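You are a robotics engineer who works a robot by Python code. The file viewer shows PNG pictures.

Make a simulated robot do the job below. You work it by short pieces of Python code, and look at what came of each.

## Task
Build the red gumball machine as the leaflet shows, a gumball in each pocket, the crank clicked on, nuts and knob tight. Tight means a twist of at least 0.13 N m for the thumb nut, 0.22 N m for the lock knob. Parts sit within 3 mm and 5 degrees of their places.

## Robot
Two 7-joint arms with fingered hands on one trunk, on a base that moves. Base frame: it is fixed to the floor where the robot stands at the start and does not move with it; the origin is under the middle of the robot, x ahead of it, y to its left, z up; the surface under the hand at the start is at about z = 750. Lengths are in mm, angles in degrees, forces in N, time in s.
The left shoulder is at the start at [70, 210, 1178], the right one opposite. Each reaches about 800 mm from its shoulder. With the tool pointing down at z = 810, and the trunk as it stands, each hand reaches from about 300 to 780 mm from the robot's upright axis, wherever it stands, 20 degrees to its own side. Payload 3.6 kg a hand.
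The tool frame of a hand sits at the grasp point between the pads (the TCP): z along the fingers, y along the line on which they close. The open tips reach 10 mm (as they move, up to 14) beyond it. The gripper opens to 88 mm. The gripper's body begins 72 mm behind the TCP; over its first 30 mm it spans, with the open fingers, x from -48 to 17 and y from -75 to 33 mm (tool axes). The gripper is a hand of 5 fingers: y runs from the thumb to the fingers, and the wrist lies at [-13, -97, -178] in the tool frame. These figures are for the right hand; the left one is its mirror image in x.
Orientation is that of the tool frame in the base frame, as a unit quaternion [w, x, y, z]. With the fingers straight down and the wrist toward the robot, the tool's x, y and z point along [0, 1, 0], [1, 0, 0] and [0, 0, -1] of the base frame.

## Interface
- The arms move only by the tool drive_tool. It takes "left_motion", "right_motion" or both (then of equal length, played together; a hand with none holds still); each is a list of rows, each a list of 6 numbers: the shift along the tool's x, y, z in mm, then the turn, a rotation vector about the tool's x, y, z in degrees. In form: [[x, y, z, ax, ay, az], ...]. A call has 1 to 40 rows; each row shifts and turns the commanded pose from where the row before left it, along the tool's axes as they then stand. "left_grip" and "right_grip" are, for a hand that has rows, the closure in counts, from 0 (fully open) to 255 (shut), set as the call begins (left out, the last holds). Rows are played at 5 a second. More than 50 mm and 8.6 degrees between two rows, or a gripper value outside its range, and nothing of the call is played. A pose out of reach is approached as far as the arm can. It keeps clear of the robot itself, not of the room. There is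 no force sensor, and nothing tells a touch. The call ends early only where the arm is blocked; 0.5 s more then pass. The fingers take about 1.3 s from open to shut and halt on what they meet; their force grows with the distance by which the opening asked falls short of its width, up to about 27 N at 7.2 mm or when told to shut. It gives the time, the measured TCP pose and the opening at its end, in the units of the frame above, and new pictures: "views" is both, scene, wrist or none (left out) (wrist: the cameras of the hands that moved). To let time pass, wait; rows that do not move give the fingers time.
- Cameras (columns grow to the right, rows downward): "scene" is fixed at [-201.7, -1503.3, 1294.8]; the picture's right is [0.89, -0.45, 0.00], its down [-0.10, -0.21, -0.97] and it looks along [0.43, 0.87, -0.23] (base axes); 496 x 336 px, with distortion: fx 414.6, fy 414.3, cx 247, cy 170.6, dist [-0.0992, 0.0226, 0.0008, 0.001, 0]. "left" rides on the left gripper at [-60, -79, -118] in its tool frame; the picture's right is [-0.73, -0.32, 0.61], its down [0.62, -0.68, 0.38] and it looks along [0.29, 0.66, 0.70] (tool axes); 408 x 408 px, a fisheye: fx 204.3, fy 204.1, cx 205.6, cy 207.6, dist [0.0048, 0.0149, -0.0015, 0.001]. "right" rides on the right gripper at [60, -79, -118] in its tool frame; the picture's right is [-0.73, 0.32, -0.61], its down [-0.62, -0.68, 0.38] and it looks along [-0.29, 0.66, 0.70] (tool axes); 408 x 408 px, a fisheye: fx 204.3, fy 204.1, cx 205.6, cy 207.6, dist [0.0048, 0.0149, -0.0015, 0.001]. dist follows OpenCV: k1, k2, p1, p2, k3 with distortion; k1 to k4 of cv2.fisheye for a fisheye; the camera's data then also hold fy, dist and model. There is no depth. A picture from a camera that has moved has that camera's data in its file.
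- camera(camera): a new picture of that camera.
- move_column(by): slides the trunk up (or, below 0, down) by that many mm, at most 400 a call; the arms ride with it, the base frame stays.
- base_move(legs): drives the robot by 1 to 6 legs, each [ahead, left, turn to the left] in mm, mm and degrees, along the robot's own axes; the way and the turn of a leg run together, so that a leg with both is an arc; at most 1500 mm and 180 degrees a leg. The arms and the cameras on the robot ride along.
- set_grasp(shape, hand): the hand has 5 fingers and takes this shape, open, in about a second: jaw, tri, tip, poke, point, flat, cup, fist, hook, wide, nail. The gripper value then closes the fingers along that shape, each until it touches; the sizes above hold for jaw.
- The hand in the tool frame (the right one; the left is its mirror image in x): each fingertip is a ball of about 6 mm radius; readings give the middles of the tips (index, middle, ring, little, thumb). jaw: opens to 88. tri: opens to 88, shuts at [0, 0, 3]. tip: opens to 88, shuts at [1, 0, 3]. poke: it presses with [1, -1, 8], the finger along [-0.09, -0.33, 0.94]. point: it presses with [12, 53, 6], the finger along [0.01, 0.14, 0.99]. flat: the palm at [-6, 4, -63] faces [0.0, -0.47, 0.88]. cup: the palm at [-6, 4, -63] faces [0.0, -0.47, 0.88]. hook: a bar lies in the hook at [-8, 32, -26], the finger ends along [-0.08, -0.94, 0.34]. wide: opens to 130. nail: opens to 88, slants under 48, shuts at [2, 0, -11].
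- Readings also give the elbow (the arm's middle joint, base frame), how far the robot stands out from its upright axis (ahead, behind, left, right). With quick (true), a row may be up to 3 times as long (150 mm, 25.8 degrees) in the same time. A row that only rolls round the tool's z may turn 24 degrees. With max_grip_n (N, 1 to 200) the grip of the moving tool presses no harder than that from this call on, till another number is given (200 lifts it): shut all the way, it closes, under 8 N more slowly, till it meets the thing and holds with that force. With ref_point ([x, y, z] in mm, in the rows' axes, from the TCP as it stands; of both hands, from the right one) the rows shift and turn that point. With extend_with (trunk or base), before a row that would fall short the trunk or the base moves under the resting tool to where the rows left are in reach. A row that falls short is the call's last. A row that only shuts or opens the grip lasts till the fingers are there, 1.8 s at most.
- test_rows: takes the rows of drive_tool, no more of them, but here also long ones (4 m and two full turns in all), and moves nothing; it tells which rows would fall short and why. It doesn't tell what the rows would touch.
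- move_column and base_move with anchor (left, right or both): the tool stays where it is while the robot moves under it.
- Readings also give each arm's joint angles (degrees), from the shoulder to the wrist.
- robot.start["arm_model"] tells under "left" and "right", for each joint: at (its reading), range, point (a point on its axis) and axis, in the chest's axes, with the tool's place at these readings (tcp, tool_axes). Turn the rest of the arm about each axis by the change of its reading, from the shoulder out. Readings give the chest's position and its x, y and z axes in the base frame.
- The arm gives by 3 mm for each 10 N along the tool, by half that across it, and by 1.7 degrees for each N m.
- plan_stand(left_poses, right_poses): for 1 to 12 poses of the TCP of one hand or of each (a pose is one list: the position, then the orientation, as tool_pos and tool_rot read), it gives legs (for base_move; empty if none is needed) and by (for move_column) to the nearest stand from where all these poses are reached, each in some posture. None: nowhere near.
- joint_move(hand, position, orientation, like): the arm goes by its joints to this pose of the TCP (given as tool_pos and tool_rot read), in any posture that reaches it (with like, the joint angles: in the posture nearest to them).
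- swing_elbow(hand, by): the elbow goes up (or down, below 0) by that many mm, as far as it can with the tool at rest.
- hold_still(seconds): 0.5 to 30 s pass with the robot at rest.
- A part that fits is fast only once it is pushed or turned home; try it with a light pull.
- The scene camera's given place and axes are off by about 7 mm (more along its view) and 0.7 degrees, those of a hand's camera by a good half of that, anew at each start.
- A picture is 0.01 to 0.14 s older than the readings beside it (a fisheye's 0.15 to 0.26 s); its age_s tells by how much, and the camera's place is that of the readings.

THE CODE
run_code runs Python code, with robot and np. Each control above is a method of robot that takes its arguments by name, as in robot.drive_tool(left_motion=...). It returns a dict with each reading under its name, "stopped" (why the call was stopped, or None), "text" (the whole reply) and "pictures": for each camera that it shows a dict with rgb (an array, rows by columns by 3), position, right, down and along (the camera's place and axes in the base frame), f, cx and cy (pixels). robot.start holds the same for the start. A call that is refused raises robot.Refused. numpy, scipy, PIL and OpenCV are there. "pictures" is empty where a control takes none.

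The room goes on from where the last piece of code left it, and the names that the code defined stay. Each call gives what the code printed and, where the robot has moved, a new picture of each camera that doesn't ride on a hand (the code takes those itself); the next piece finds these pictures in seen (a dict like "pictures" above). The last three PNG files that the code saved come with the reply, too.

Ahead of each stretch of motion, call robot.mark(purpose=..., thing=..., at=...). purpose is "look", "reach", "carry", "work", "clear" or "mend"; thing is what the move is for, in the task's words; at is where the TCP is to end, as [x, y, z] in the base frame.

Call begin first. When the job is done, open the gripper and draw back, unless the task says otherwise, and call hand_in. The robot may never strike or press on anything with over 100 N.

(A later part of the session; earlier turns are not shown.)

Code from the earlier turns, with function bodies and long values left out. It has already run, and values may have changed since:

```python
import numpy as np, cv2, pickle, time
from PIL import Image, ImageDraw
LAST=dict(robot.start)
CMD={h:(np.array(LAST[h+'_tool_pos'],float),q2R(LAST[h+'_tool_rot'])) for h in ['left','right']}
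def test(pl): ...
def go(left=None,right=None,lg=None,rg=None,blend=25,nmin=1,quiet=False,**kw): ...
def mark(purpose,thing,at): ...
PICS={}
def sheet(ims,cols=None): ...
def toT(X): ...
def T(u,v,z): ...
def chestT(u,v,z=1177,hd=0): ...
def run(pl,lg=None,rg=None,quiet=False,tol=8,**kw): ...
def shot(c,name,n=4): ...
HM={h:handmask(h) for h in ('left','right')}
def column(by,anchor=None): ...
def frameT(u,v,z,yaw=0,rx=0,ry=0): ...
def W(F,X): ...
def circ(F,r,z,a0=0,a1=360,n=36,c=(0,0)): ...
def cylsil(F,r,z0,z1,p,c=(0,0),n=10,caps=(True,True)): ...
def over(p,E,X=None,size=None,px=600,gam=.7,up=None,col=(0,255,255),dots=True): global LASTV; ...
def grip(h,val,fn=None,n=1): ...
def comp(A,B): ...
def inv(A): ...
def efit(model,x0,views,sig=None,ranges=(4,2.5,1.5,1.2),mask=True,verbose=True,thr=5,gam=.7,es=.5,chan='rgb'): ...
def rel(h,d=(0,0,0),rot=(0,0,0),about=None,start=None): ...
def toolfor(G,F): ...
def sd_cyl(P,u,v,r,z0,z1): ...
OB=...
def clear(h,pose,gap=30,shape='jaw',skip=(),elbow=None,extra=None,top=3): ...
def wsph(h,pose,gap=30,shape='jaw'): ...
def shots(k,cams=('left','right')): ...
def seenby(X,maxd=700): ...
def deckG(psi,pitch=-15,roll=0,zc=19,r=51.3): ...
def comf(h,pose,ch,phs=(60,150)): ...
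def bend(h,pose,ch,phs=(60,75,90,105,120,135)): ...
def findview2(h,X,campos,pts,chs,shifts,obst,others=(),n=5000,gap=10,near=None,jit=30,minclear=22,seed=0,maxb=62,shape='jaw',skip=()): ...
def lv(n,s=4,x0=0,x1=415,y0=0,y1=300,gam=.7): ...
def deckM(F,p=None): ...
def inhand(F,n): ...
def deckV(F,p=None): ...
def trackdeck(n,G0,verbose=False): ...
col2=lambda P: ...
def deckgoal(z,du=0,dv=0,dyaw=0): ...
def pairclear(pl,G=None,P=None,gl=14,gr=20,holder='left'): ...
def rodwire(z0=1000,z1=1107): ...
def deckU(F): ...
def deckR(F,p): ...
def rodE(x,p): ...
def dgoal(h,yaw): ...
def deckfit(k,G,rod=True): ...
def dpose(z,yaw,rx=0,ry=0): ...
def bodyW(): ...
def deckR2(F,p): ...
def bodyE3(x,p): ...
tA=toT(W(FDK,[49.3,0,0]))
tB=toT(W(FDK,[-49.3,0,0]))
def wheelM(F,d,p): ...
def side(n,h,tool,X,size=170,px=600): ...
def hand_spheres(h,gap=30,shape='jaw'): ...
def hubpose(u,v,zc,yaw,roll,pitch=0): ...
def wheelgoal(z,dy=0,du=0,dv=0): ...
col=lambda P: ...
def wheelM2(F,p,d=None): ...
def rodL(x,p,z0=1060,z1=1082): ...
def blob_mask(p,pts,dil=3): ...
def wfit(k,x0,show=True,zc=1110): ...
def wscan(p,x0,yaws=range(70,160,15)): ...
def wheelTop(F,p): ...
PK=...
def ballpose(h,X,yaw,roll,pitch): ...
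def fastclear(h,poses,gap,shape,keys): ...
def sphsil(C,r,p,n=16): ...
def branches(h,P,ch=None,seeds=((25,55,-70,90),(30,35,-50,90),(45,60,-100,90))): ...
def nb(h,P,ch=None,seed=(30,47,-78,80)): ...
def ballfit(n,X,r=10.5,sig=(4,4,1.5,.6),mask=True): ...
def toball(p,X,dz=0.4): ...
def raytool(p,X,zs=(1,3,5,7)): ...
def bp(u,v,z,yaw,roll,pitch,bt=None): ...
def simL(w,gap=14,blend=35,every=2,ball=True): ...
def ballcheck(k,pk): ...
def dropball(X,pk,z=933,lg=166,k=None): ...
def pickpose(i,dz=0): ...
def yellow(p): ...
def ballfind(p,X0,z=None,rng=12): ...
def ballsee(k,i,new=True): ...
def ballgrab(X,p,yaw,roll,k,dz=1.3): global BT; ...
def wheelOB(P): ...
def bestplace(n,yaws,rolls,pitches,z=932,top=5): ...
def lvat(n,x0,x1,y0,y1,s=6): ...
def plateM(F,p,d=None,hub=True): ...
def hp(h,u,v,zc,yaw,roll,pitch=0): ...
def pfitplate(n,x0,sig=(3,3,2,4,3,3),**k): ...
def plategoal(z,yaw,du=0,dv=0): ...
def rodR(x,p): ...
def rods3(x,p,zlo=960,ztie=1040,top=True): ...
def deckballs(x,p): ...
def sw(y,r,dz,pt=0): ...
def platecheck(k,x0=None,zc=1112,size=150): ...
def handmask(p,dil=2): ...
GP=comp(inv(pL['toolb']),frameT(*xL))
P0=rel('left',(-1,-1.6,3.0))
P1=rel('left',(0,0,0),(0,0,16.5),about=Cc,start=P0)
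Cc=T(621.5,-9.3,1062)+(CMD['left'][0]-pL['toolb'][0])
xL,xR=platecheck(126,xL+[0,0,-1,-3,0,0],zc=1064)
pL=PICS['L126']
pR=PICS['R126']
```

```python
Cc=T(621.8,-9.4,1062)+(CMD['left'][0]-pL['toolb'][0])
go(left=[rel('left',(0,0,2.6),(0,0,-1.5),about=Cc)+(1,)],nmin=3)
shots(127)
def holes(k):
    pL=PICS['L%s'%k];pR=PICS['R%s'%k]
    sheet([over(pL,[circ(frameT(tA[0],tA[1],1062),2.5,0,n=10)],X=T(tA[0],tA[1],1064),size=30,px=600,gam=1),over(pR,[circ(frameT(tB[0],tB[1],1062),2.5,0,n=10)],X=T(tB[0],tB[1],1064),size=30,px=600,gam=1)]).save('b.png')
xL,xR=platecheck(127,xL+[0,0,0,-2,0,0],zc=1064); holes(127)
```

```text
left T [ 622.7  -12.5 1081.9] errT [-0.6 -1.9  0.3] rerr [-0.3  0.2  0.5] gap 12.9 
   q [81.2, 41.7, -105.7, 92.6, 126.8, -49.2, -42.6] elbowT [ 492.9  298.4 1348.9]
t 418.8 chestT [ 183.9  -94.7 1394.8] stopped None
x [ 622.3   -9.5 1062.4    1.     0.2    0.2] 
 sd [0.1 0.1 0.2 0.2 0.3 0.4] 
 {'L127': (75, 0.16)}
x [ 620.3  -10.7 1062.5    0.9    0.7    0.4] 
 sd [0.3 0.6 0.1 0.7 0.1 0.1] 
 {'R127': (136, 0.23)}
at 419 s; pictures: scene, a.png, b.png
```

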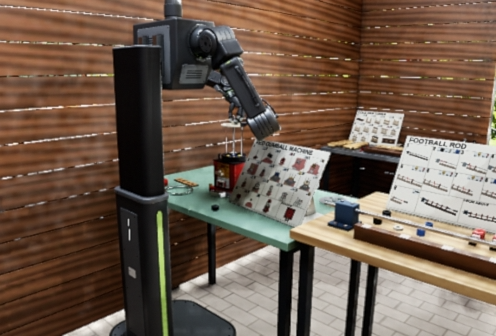

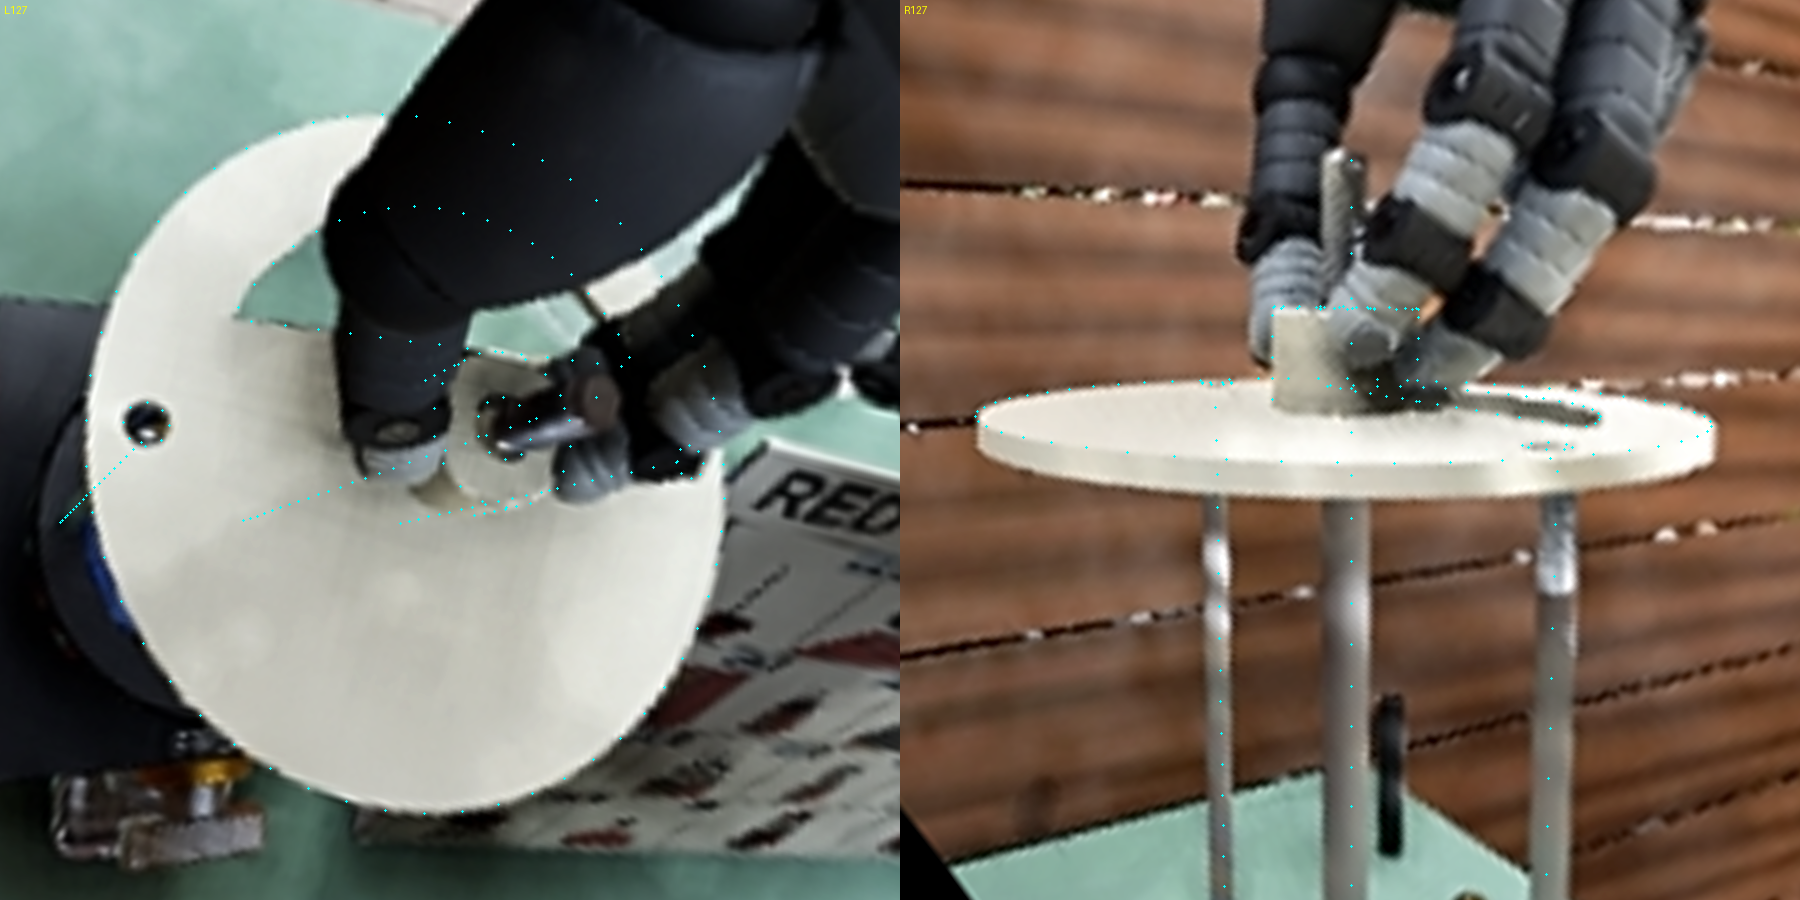

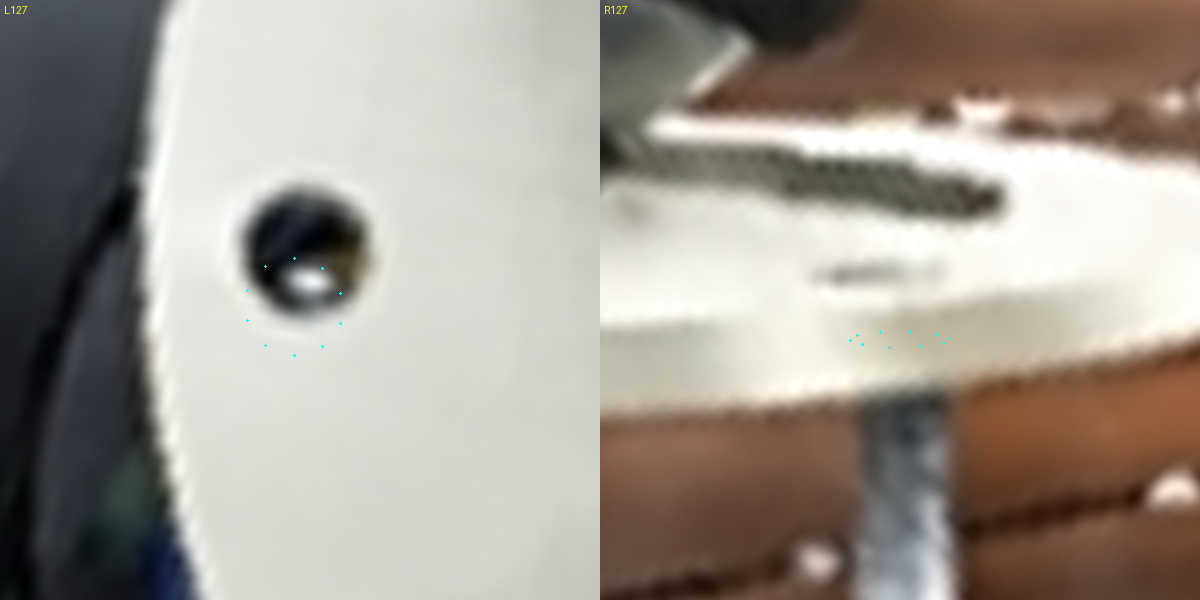

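```python
pL=PICS['L127']; Cc=T(622.3,-9.5,1062)+(CMD['left'][0]-pL['toolb'][0])
go(left=[rel('left',(0,0,.5),(0,0,2.3),about=Cc)+(1,)],nmin=3)
shots(128)
xL,xR=platecheck(128,xL+[0,0,0,2,0,0],zc=1064); holes(128)
```

```text
left T [ 623.1  -12.8 1082.6] errT [-0.3 -2.2  0.5] rerr [0.1 0.  0.3] gap 12.3 
   q [81.5, 42.4, -106.2, 93.9, 125.9, -47.3, -40.3] elbowT [ 493.9  303.2 1353.3]
t 420.3 chestT [ 183.8  -96.2 1395.7] stopped None
x [ 622.5   -9.  1062.4    0.4    0.2    0.2] 
 sd [0.1 0.1 0.2 0.2 0.3 0.4] 
 {'L128': (81, 0.15)}
x [ 620.7  -10.  1062.5    0.7    0.5    0.3] 
 sd [0.3 0.6 0.1 0.8 0.1 0.1] 
 {'R128': (136, 0.26)}
at 421 s; pictures: scene, a.png, b.png
```

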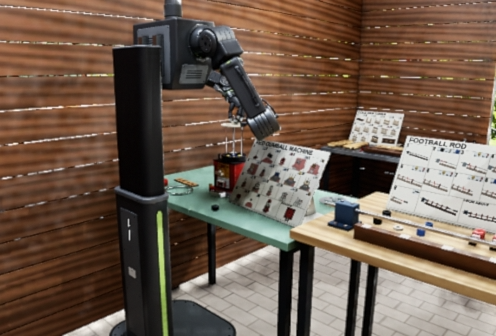

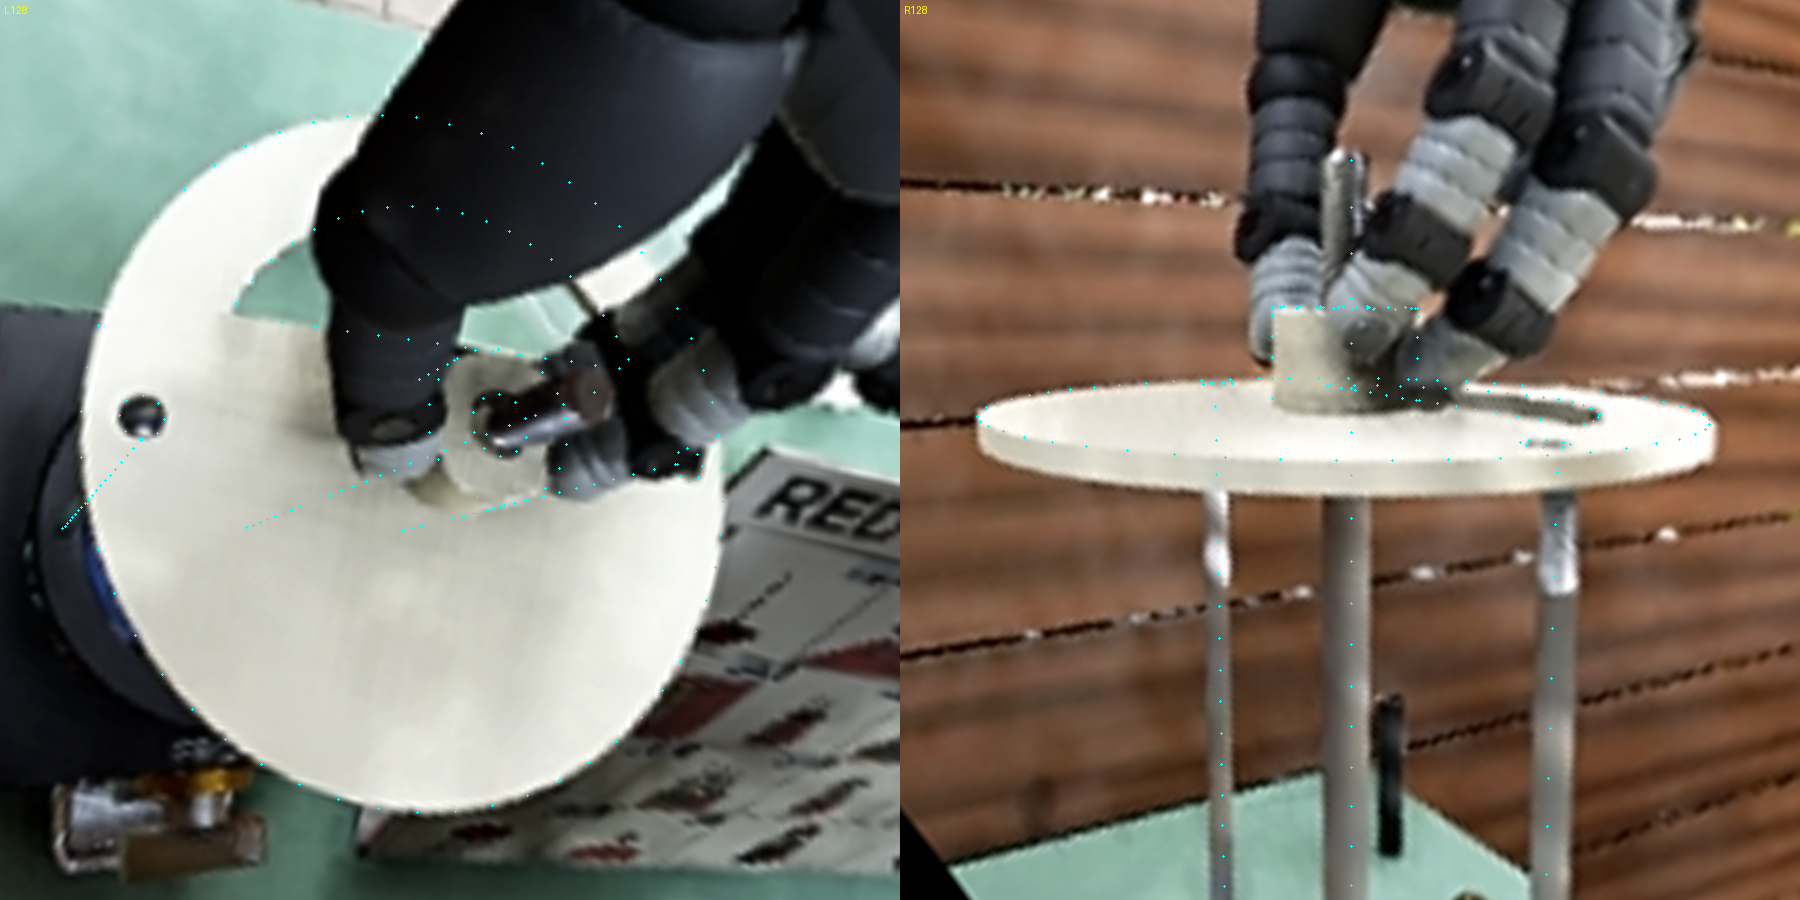

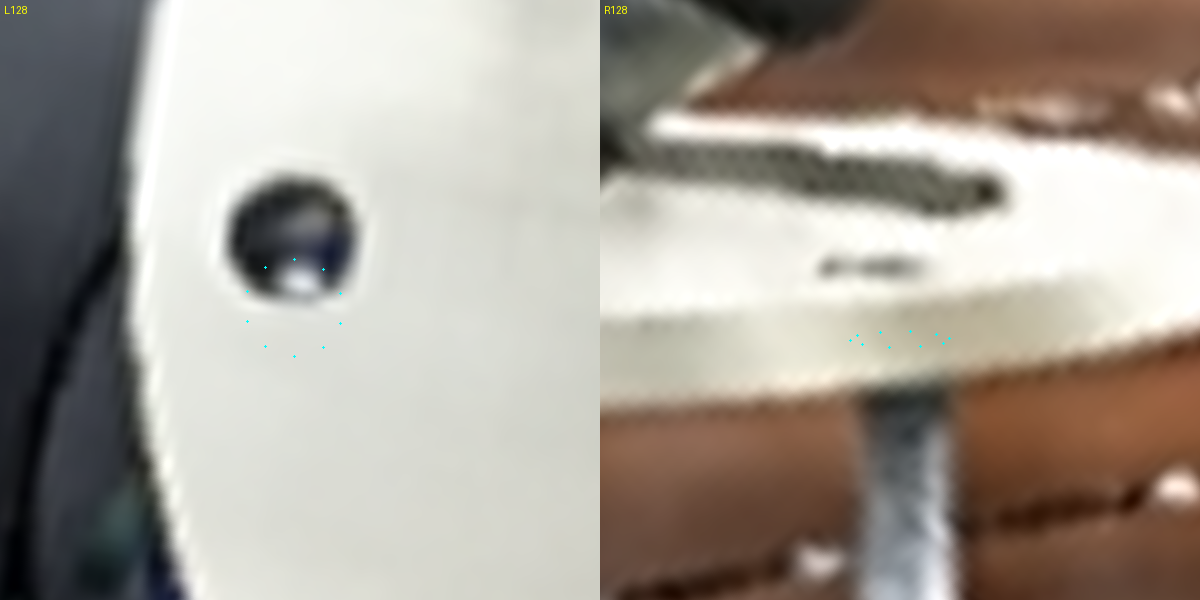

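```python
pL=PICS['L128']
print([ (toT(W(pL['toolb'],t))-xL[:3]).round(1) for t in np.array(LAST['left_fingertips'])[[0,1,4]]])
mark('mend','white plate',hp('left',622.4,-9.2,1075,-87,-20)[0])
grip('left',146,n=2)
shots(129,('left',)); pL=PICS['L129']
q=dict(pL); q['mask']=handmask(pL); x=pfitplate([q],xL,sig=(3,3,2,5,4,4),ranges=(5,3,2,1.5))
print([ (toT(W(pL['toolb'],t))-x[:3]).round(1) for t in np.array(LAST['left_fingertips'])[[0,1,4]]])
over(pL,plateM(frameT(*x),pL),px=700,gam=1.1).save('a.png')
```

```text
[array([ -5.8, -13.2,  19.6]), array([  7.4, -11.3,  12.2]), array([-2.6, 15.2, 17.2])]
left gap 37.5 [[-7.1, 24.4, 3.2], [8.0, 25.0, 3.9], [21.6, -4.8, -47.5], [29.7, -6.9, -52.9], [-0.4, -26.6, 3.4]] T [ 625.   -12.  1081.5] t 423.5 None
x [ 622.2   -9.4 1063.2    4.9    2.6   -1.4] 
 sd [0.2 0.3 0.6 0.4 0.5 0.8] 
 {'L129': (43, 0.3)}
[array([ -0.7, -25.9,  19.1]), array([ 12.8, -23.4,  12.7]), array([-6.3, 25.2, 16.2])]
at 424 s; pictures: scene, a.png
```

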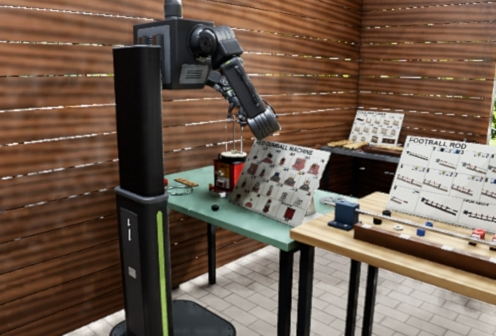

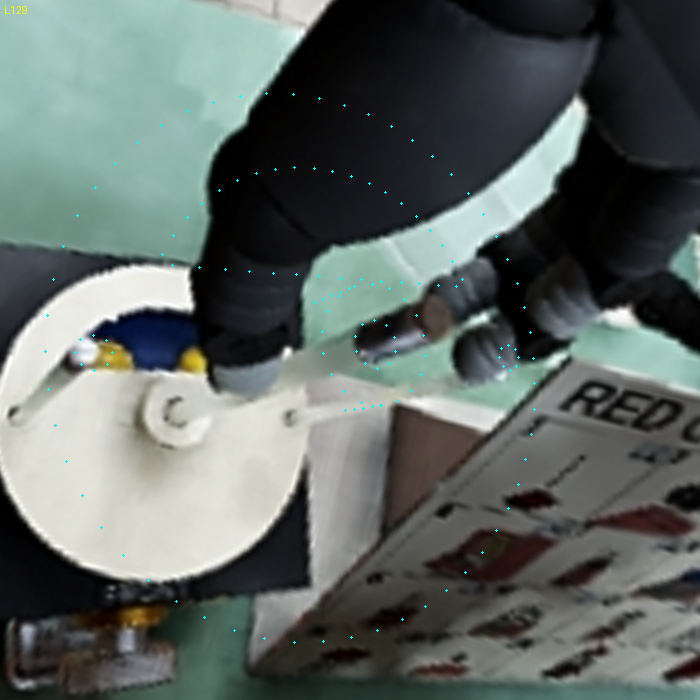

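```python
shot('right','R129'); pR=PICS['R129']
xa=pfitplate([q],[621.9,-9.6,926.3,2.4,0,0],sig=(3,3,4,5,3,3),ranges=(4,3,2,1.5))
xb_=pfitplate([pR],[621.9,-9.6,926.3,2.4,0,0],sig=(3,3,4,5,3,3),ranges=(4,3,2,1.5),mask=False)
xc=pfitplate([q,pR],[621.9,-9.6,926.3,2.4,0,0],sig=(3,3,4,5,3,3),ranges=(4,3,2,1.5),mask=False)
E=lambda p:plateM(frameT(*xc),p)+[sphsil(T(*PK[n],914.3),10.65,p) for n in ('BL','BR')]
sheet([over(pL,E(pL),X=T(622,-9.6,925),size=150,px=900,gam=.9),over(pR,E(pR),X=T(622,-9.6,925),size=150,px=900,gam=.8)]).save('a.png')
```

```text
x [621.8  -8.7 929.    2.5  -0.1   0.8] 
 sd [0.1 0.2 0.6 0.4 0.6 0.6] 
 {'L129': (102, 0.15)}
x [621.1 -11.6 927.8   1.7   0.4  -0.1] 
 sd [0.4 0.5 0.5 0.3 0.2 0.3] 
 {'R129': (120, 0.17)}
x [622.4  -9.7 925.9   2.    0.7  -0.5] 
 sd [0.1 0.1 0.2 0.3 0.2 0.2] 
 {'L129': (102, 0.48), 'R129': (118, 0.23)}
at 424 s; pictures: a.png
```

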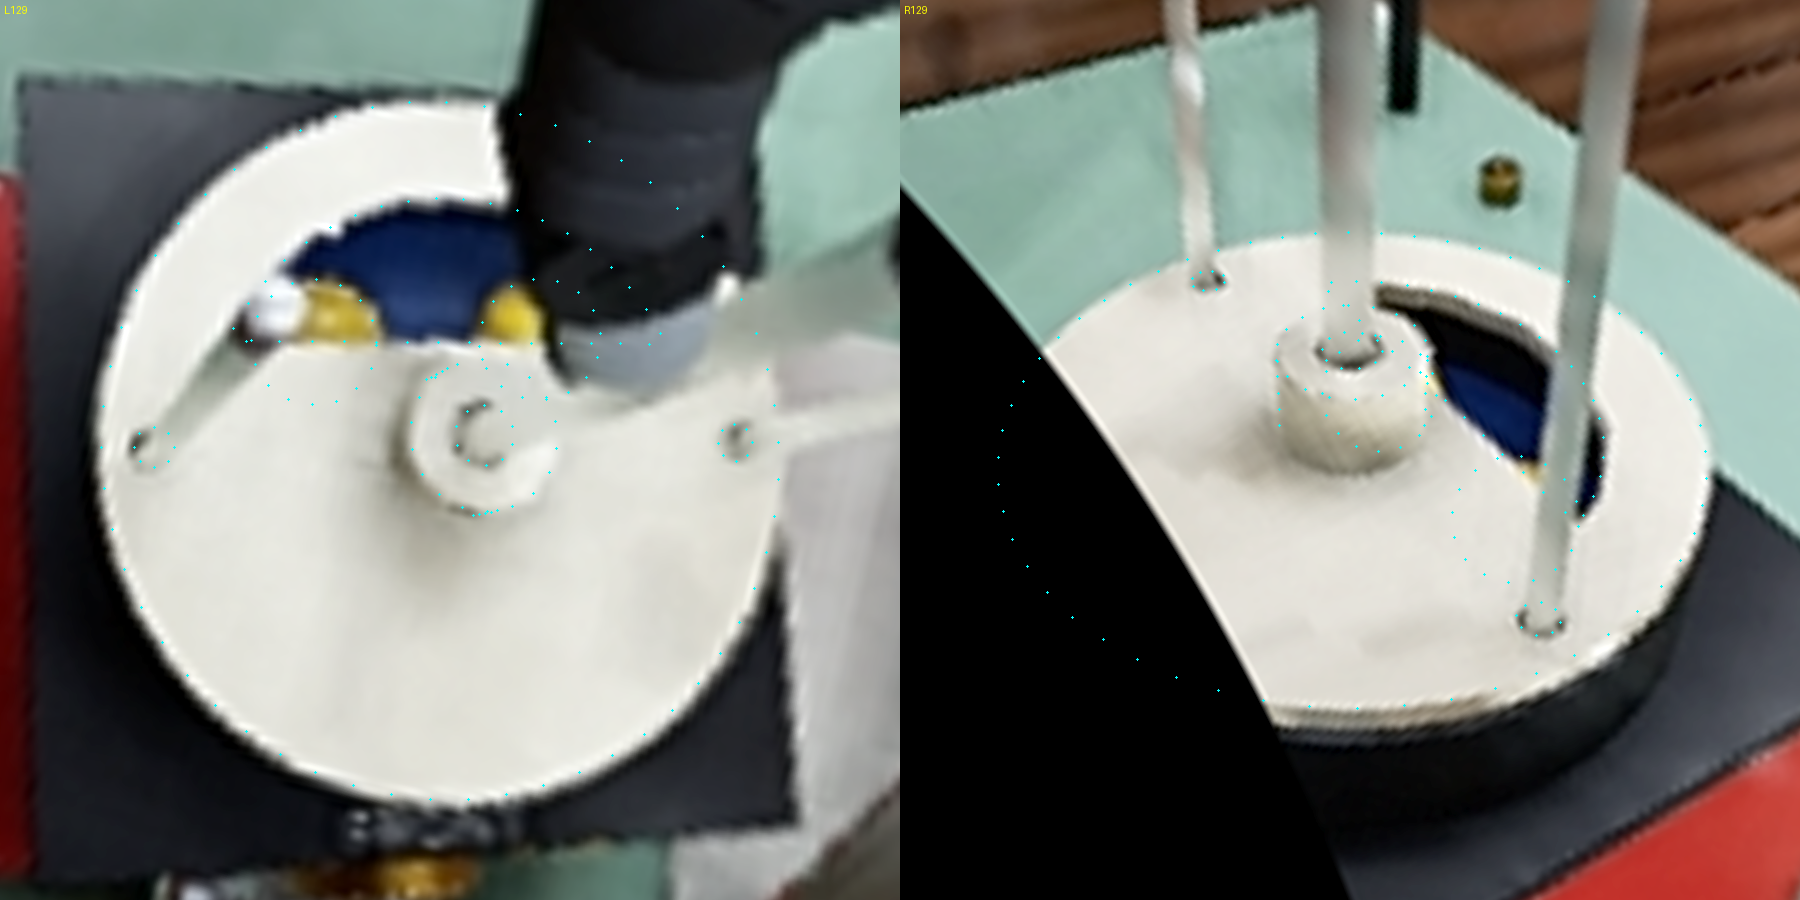

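```python
OB['wheel']=lambda P:np.minimum(sd_cyl(P,621.9,-9.6,58,920,930),sd_cyl(P,621.9,-9.6,12,920,946))
ns=seenby(T(871.7,362.7,800),520)
def tubeM(F,p,r=7,L=95,n=14):
    below=(F[1].T@(p['position']-F[0]))[2]
    E=cylsil(F,r,0,L,p,n=n,caps=(False,False))
    if below>L: E+=[circ(F,r,L,n=12),circ(F,4.7,L,n=8)]
    if below<0: E+=[circ(F,r,0,n=12)]
    return E
vs=[n for n in ns[:8]]
sheet([over(n,tubeM(frameT(871.7,362.7,751),PICS[n]),size=130,px=450,gam=.8) for n in vs],4).save('a.png')
```

```text
[(171, 'L7'), (186, 'L6'), (215, 'L8'), (261, 'L5'), (274, 'L33'), (296, 'L32'), (297, 'L70'), (300, 'L76_0'), (317, 'L34'), (352, 'L4'), (378, 'L67'), (401, 'L110'), (404, 'L109'), (422, 'L106'), (427, 'L105'), (452, 'L15'), (460, 'L41'), (495, 'L3'), (502, 'L22'), (514, 'L2'), (518, 'L77')]
at 424 s; pictures: a.png
```

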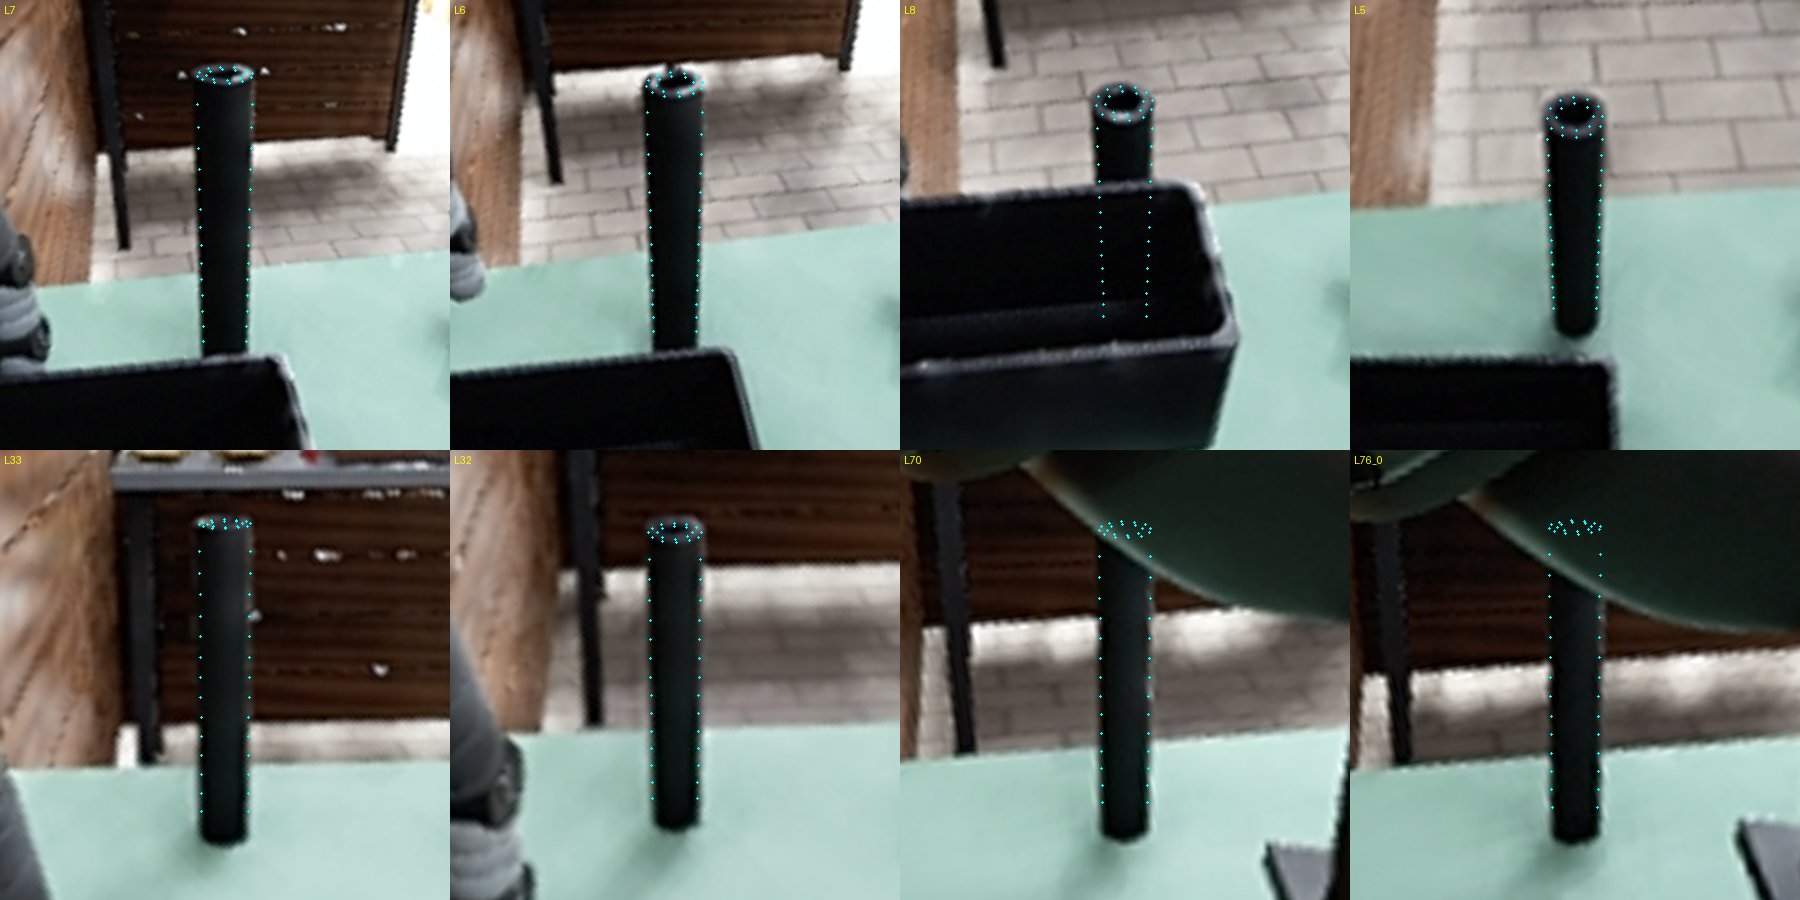

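```python
SP=(871.7,362.7)
def tubeclear(h,roll,pitch,gh,gap=15,shape='tri'):
    P=hp(h,0,0,0,0,roll,pitch); S=wsph(h,P,gap,shape); Q=toT(S[:,:3]); far=np.linalg.norm(Q,axis=1)>22
    d=np.minimum(sd_cyl(S[:,:3],0,0,7.5,-gh,95-gh),sd_cyl(S[:,:3],0,0,4,0,160-gh))-S[:,3]
    return round(float(d[far].min()),1)
for roll in (90,75,60,-35,-50,-65,-90):
    print('roll',roll,'self',[tubeclear('left',roll,0,gh) for gh in (60,80)])
    gh=78
    for zc_ in (1394,1280):
        c_=chestT(184.5,-93,zc_); o=[]
        for y in range(-150,121,15):
            P=hp('left',*SP,751+gh,y,roll); b=bend('left',P,c_)
            if b[0]<70 and b[1]<585 and clear('left',P,30,'tri',skip=('spacer',))[0][0]>10: o.append((y,b))
        print('   pick',zc_,o)
        o=[]
        for y in range(-150,121,10):
            Ps=[hp('left',622,-9.6,z+gh,y,roll) for z in (1118,946)]; b=[bend('left',P,c_) for P in Ps]; cl=float(fastclear('left',Ps[1:],26,'tri',['ties','wheel','leaf','deck']).min())
            if max(b)[0]<72 and cl>2: o.append((y,round(cl),b))
        print('   place',zc_,o)
```

```text
roll 90 self [8.7, 8.7]
   pick 1394 []
   place 1394 [(-120, 3, [(21, 324), (39, 445)]), (-110, 10, [(7, 299), (30, 427)]), (-100, 15, [(6, 279), (23, 414)]), (-90, 16, [(17, 266), (20, 405)]), (-80, 13, [(36, 262), (33, 403)]), (-70, 9, [(55, 268), (50, 406)])]
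   pick 1280 []
   place 1280 [(-120, 3, [(13, 275), (26, 360)])]
roll 75 self [7.9, 7.9]
   pick 1394 []
   place 1394 [(-120, 2, [(12, 306), (25, 414)]), (-110, 10, [(4, 280), (14, 395)]), (-100, 15, [(19, 258), (4, 380)])]
   pick 1280 []
   place 1280 [(-120, 2, [(11, 274), (15, 337)])]
roll 60 self [4.7, 7.1]
   pick 1394 []
   place 1394 [(-110, 8, [(6, 279), (3, 375)]), (-100, 15, [(22, 257), (9, 359)])]
   pick 1280 []
   place 1280 [(-110, 8, [(3, 262), (7, 304)])]
roll -35 self [6.5, 6.5]
   pick 1394 []
   place 1394 [(-80, 12, [(66, 469), (61, 518)]), (-70, 8, [(56, 447), (51, 499)]), (-60, 4, [(46, 424), (40, 478)])]
   pick 1280 []
   place 1280 [(-70, 8, [(65, 447), (53, 458)]), (-60, 4, [(56, 424), (43, 436)])]
roll -50 self [6.7, 6.7]
   pick 1394 []
   place 1394 [(-70, 10, [(69, 483), (69, 543)]), (-60, 4, [(59, 458), (58, 521)])]
   pick 1280 []
   place 1280 [(-60, 4, [(65, 450), (57, 473)])]
roll -65 self [7.3, 7.3]
   pick 1394 []
   place 1394 []
   pick 1280 []
   place 1280 []
roll -90 self [8.7, 8.7]
   pick 1394 []
   place 1394 []
   pick 1280 []
   place 1280 []
at 424 s; pictures: none, as the robot has not moved
```

```python
for zc_ in (1200,1170,1140):
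    c_=chestT(184.5,-93,zc_)
    print(zc_,[(y,bend('left',hp('left',*SP,829,y,80),c_),nb('left',hp('left',*SP,829,y,80),c_,seed=(45,60,-80,60))) for y in (-30,-45,-60,-75)])
print(clear('left',hp('left',*SP,829,-45,80),30,'tri',skip=('spacer',),top=5))
print(nb('left',hp('left',622,-9.6,1196,-105,80),seed=(45,60,-80,130)),nb('left',hp('left',622,-9.6,1024,-105,80),seed=(45,60,-80,130)))
```

```text
1200 [(-30, (22, 572), ((-49, -37, 46), [46, 36, -71, 46])), (-45, (13, 570), ((-73, -29, 73), [48, 42, -80, 48])), (-60, (29, 584), ((-123, -30, 120), [48, 43, -78, 38])), (-75, (199, 611), None)]
1170 [(-30, (22, 555), ((-40, -40, 40), [50, 41, -76, 56])), (-45, (7, 553), ((-63, -28, 63), [50, 47, -80, 57])), (-60, (22, 567), ((-121, -24, 114), [47, 48, -74, 49])), (-75, (199, 595), ((-173, -45, 154), [48, 41, -62, 25]))]
1140 [(-30, (23, 540), ((-34, -41, 32), [50, 45, -72, 63])), (-45, (3, 538), ((-55, -26, 51), [49, 51, -74, 64])), (-60, (17, 552), ((-106, -22, 105), [53, 54, -83, 57])), (-75, (42, 581), ((-173, -37, 156), [47, 48, -62, 40]))]
[(19, 'table'), (87, 'balls'), (145, 'lid'), (149, 'wall'), (150, 'nut1')]
((-41, -19, 17), [51, 69, -86, 137]) ((-103, -25, 64), [34, 54, -90, 108])
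at 424 s; pictures: none, as the robot has not moved
```

```python
YS=-35; RS=80; ad=np.array([np.sin(np.radians(-YS)),np.cos(np.radians(YS))])
Ppre=hp('left',SP[0]-40*ad[0],SP[1]-40*ad[1],829+200,YS,RS)
w=[rel('left',(28,3,8))+(14,),hp('left',690,30,1105,-70,-15,8)+(30,),hp('left',690,150,1085,-48,15,14)+(36,),hp('left',760,265,1050,-35,52,6)+(36,),Ppre+(30,)]
pl=simL(w,gap=37,ball=False,blend=45); print(test(pl)[:30])
Pl=(Ppre[0]-[0,0,200],Ppre[1]); print(clear('left',Pl,37,'tri',top=4))
```

```text
19 rows
left
[[  81.4   41.8 -105.3   91.6  127.   -49.1  -41.9    0.3  496.   298.2 1351.3]
 [  83.3   40.  -105.    86.2  127.2  -52.2  -41.8    0.   503.   290.3 1359. ]
 [  91.3   42.2 -111.2   88.5  117.2  -49.3  -30.6    0.   498.5  300.2 1391. ]
 [  98.9   48.1 -121.3   99.3   97.7  -40.7  -13.5    0.1  475.6  326.2 1415.6]
 [ 103.2   52.7 -128.8  107.3   70.5  -38.9    9.2    0.   455.4  344.6 1425.1]
 [  99.6   55.3 -129.3  108.2   44.1  -41.8   24.5    0.   446.4  353.6 1410.1]
 [  92.    56.3 -127.2  105.    20.2  -46.4   36.1    0.   442.7  356.6 1385.4]
 [  83.5   54.2 -125.    96.7   -0.4  -50.8   46.     0.   448.   349.4 1357.2]
 [  75.5   47.6 -123.7   80.6  -17.2  -53.    54.8    0.   465.9  324.8 1324.1]
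 [  68.7   40.1 -123.3   62.4  -28.3  -53.8   63.5    0.   479.9  293.7 1290.5]]
[((13, 0), 'rod'), ((23, 0), 'ties'), ((108, 0), 'leaf'), ((129, 0), 'wheel'), ((147, 0), 'deck')]
hands (55, 999)
19 rows: every row is in reach
left fingertips at the last pose, as now bent (base frame): [[713.0, 587.0, 1023.0], [714.0, 590.0, 1037.0], [672.0, 552.0, 1059.0], [669.0, 549.0, 1069.0], [664.0, 601.0, 1030.0]]
every row is in reach
left fin
[(19, 'table'), (33, 'spacer'), (80, 'balls'), (99, 'nut1')]
at 424 s; pictures: scene
```

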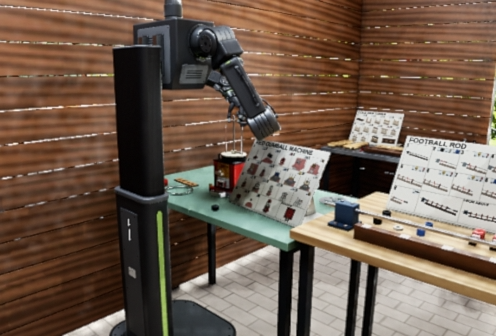

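```python
mark('reach','spacer',hp('left',*SP,829,YS,RS)[0])
run(pl,lg=155)
column(-197,'right')
shots(130,('left',)); pL=PICS['L130']
xs=efit(lambda x,p:tubeM(frameT(x[0],x[1],x[2]),p,x[3],x[4])+[circ(frameT(x[0],x[1],x[2]),x[3],0,190,270,6)],[871.7,362.7,751,7.4,95],['L130'],sig=[3,3,1,.4,1.5],ranges=(4,3,2,1.5))
print(pL['toolb'][1].T@(T(xs[0],xs[1],829)-pL['toolb'][0]),toT(pL['position']))
sheet([over(pL,tubeM(frameT(*xs[:3]),pL,xs[3],xs[4]),size=150,px=800,gam=.6),Image.fromarray(pL['rgb']).resize((800,800),Image.LANCZOS)]).save('a.png')
```

```text
left T [ 845.5  328.2 1029.6] errT [-1.5  0.7  0.1] rerr [-0.3  0.1 -0. ] gap 35.3 
   q [66.8, 42.2, -117.7, 64.4, -30.1, -53.3, 60.1] elbowT [ 469.4  304.  1285.8]
t 428.4 chestT [ 185.1  -93.5 1393.5] stopped None
left T [845.6 329.6 834.2] errT [0. 0. 0.] rerr [0. 0. 0.] gap 35.3 
   q [66.8, 42.0, -117.8, 64.1, -30.0, -53.2, 60.1] elbowT [ 470.7  303.1 1089.1]
right T [ 675.4 -113.9 1059.2] errT [0. 0. 0.] rerr [0. 0. 0.] gap 28.1 
   q [29.5, 35.5, -37.7, 131.6, 25.6, -46.7, 21.7] elbowT [ 401.1 -467.4  985.3]
t 431.8 chestT [ 182.9  -93.5 1197.8] stopped None
x [871.6 362.9 750.9   7.3  95. ] 
 sd [2.1 1.2 0.6 0.1 1.5] 
 {'L130': (29, 0.08)}
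[ 3.2  2.1 42.3] [714.9 274.9 794. ]
at 432 s; pictures: scene, a.png
```

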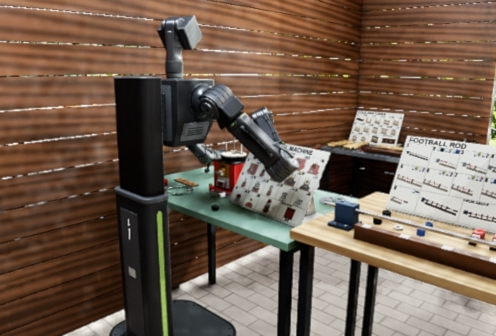

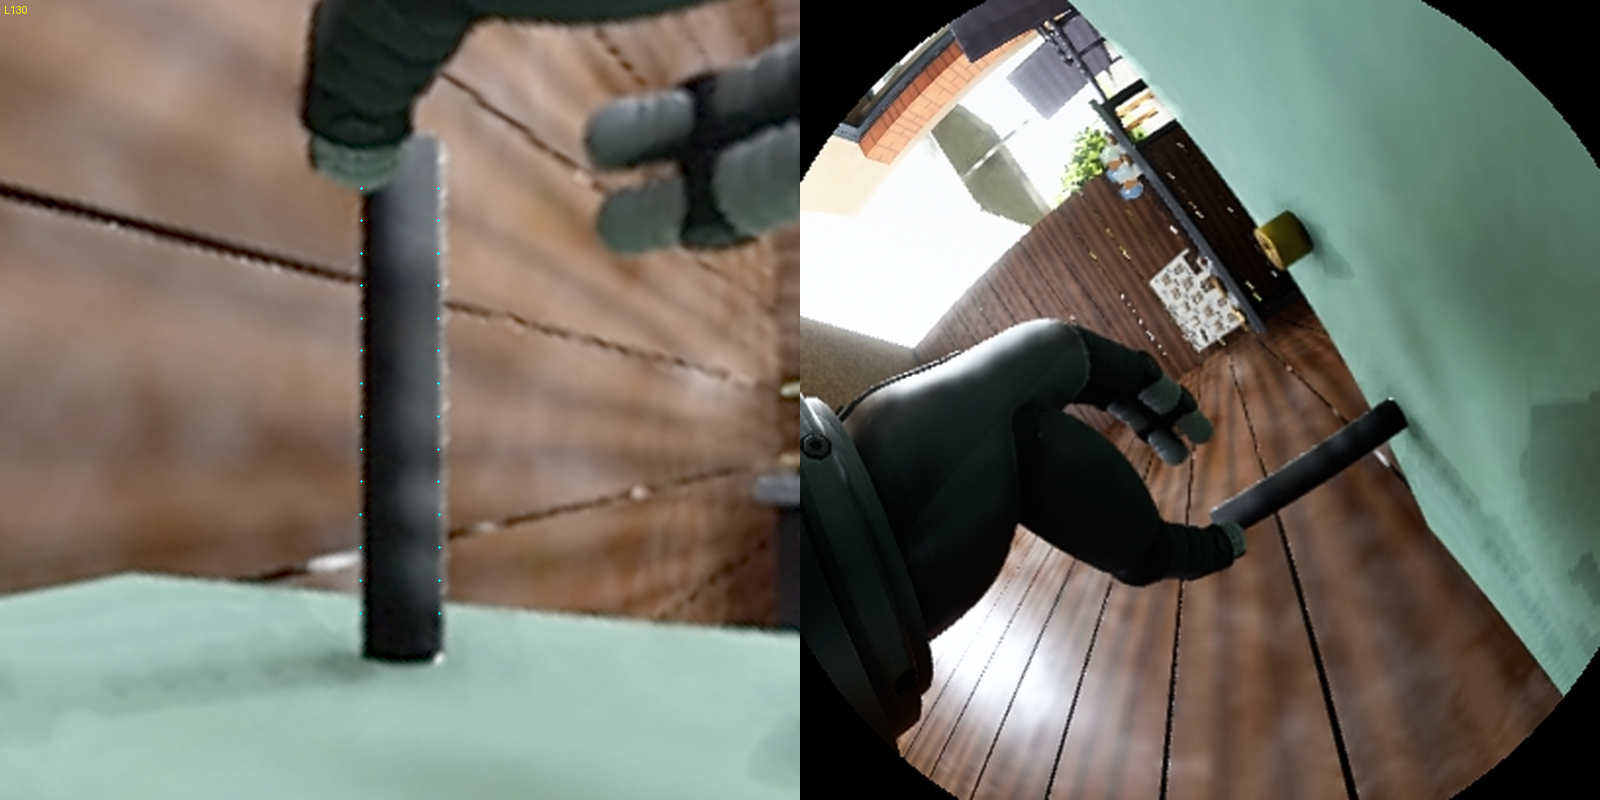

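```python
d=T(xs[0],xs[1],829.5)-W(pL['toolb'],np.array([0,-.5,2.]))
go(left=[(CMD['left'][0]+d,CMD['left'][1],9)])
shots(131,('left',)); pL=PICS['L131']
def tubeM(F,p,r=7.3,L=95,n=14,z0=0,z1=None):
    below=(F[1].T@(p['position']-F[0]))[2]; c=F[1].T@(p['position']-F[0]); a=np.degrees(np.arctan2(c[1],c[0]))
    E=cylsil(F,r,z0,z1 or L,p,n=n,caps=(False,False))
    if z0==0: E+=[circ(F,r,0,a-60,a+60,7)] if below>0 else [circ(F,r,0,n=14)]
    if z1 is None: E+=[circ(F,r,L,a-60,a+60,7)] if below<L else [circ(F,r,L,n=14)]
    return E
q=dict(pL); q['mask']=np.zeros_like(HM['left'])
xs2=efit(lambda x,p:tubeM(frameT(x[0],x[1],x[2]),p,z1=65),[871.6,362.9,751],['L131'],sig=[1.5,1.5,1],ranges=(3,2,1.5),mask=False)
print(pL['toolb'][1].T@(T(xs2[0],xs2[1],829.5)-pL['toolb'][0]),LAST['left_fingertips'])
over(pL,tubeM(frameT(*xs2[:3]),pL),size=130,px=800,gam=.6).save('a.png')
```

```text
left T [870.3 360.3 829.6] errT [-0.5 -0.9 -1. ] rerr [-0.1  0.   0. ] gap 35.3 
   q [64.6, 38.0, -116.8, 49.5, -34.3, -44.6, 67.5] elbowT [ 474.8  284.7 1075.4]
t 434.3 chestT [ 182.9  -93.5 1197.9] stopped None
x [870.6 362.3 751.6] 
 sd [0.9 0.4 0.3] 
 {'L131': (35, 0.13)}
[ 0.  -1.4  1.4] [[-7.2, 22.6, 2.9], [7.0, 22.7, 3.5], [20.7, -6.3, -45.7], [31.2, -6.6, -51.0], [-0.8, -23.9, 2.9]]
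at 435 s; pictures: scene, a.png
```

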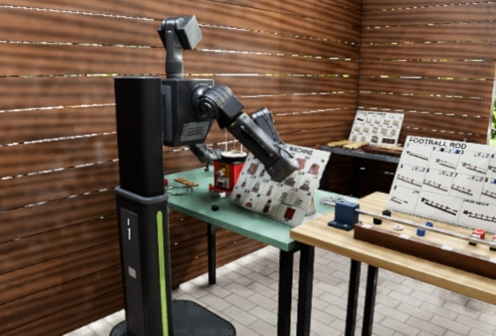

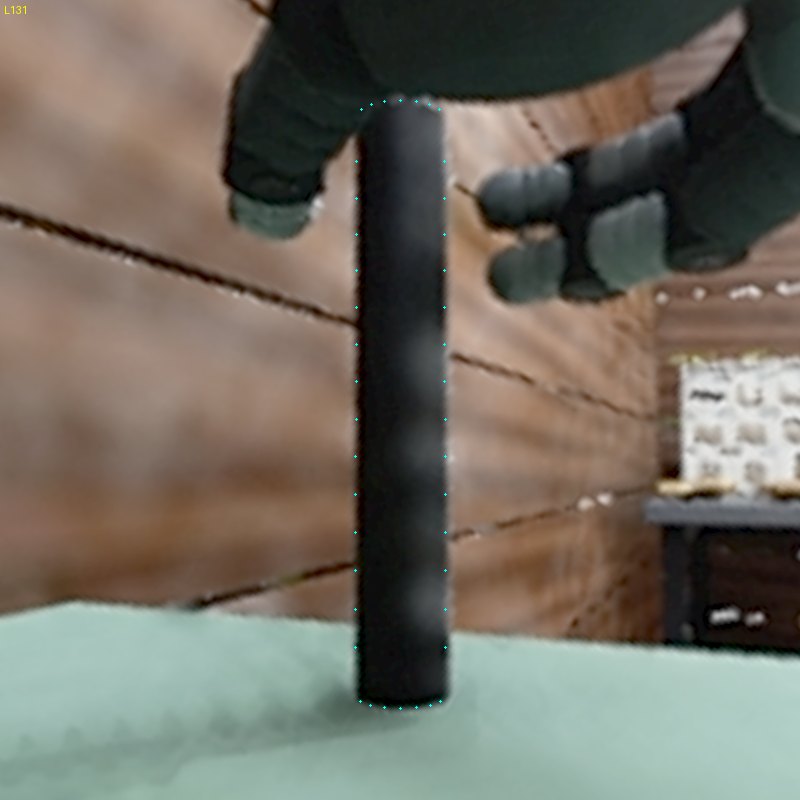

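```python
grip('left',255,7.5,n=3)
shots(132,('left',)); pL=PICS['L132']
xs3=efit(lambda x,p:tubeM(frameT(x[0],x[1],x[2],0,x[3],x[4]),p,z1=62),list(xs2)+[0,0],['L132'],sig=[1.5,1.5,1,4,4],ranges=(6,4,3,2,1.5),mask=False)
over(pL,tubeM(frameT(*xs3[:3],0,*xs3[3:]),pL),size=130,px=800,gam=.6).save('a.png')
```

```text
left gap 12.3 [[-7.1, 11.0, 3.4], [7.1, 11.3, 3.3], [20.9, -5.3, -51.8], [29.8, -7.1, -56.5], [-0.5, -12.1, 2.3]] T [870.9 360.2 830.1] t 437.1 None
x [870.6 361.4 751.7  -0.3  -0.9] 
 sd [1.1 0.5 0.3 0.9 2. ] 
 {'L132': (35, 0.1)}
at 438 s; pictures: scene, a.png
```

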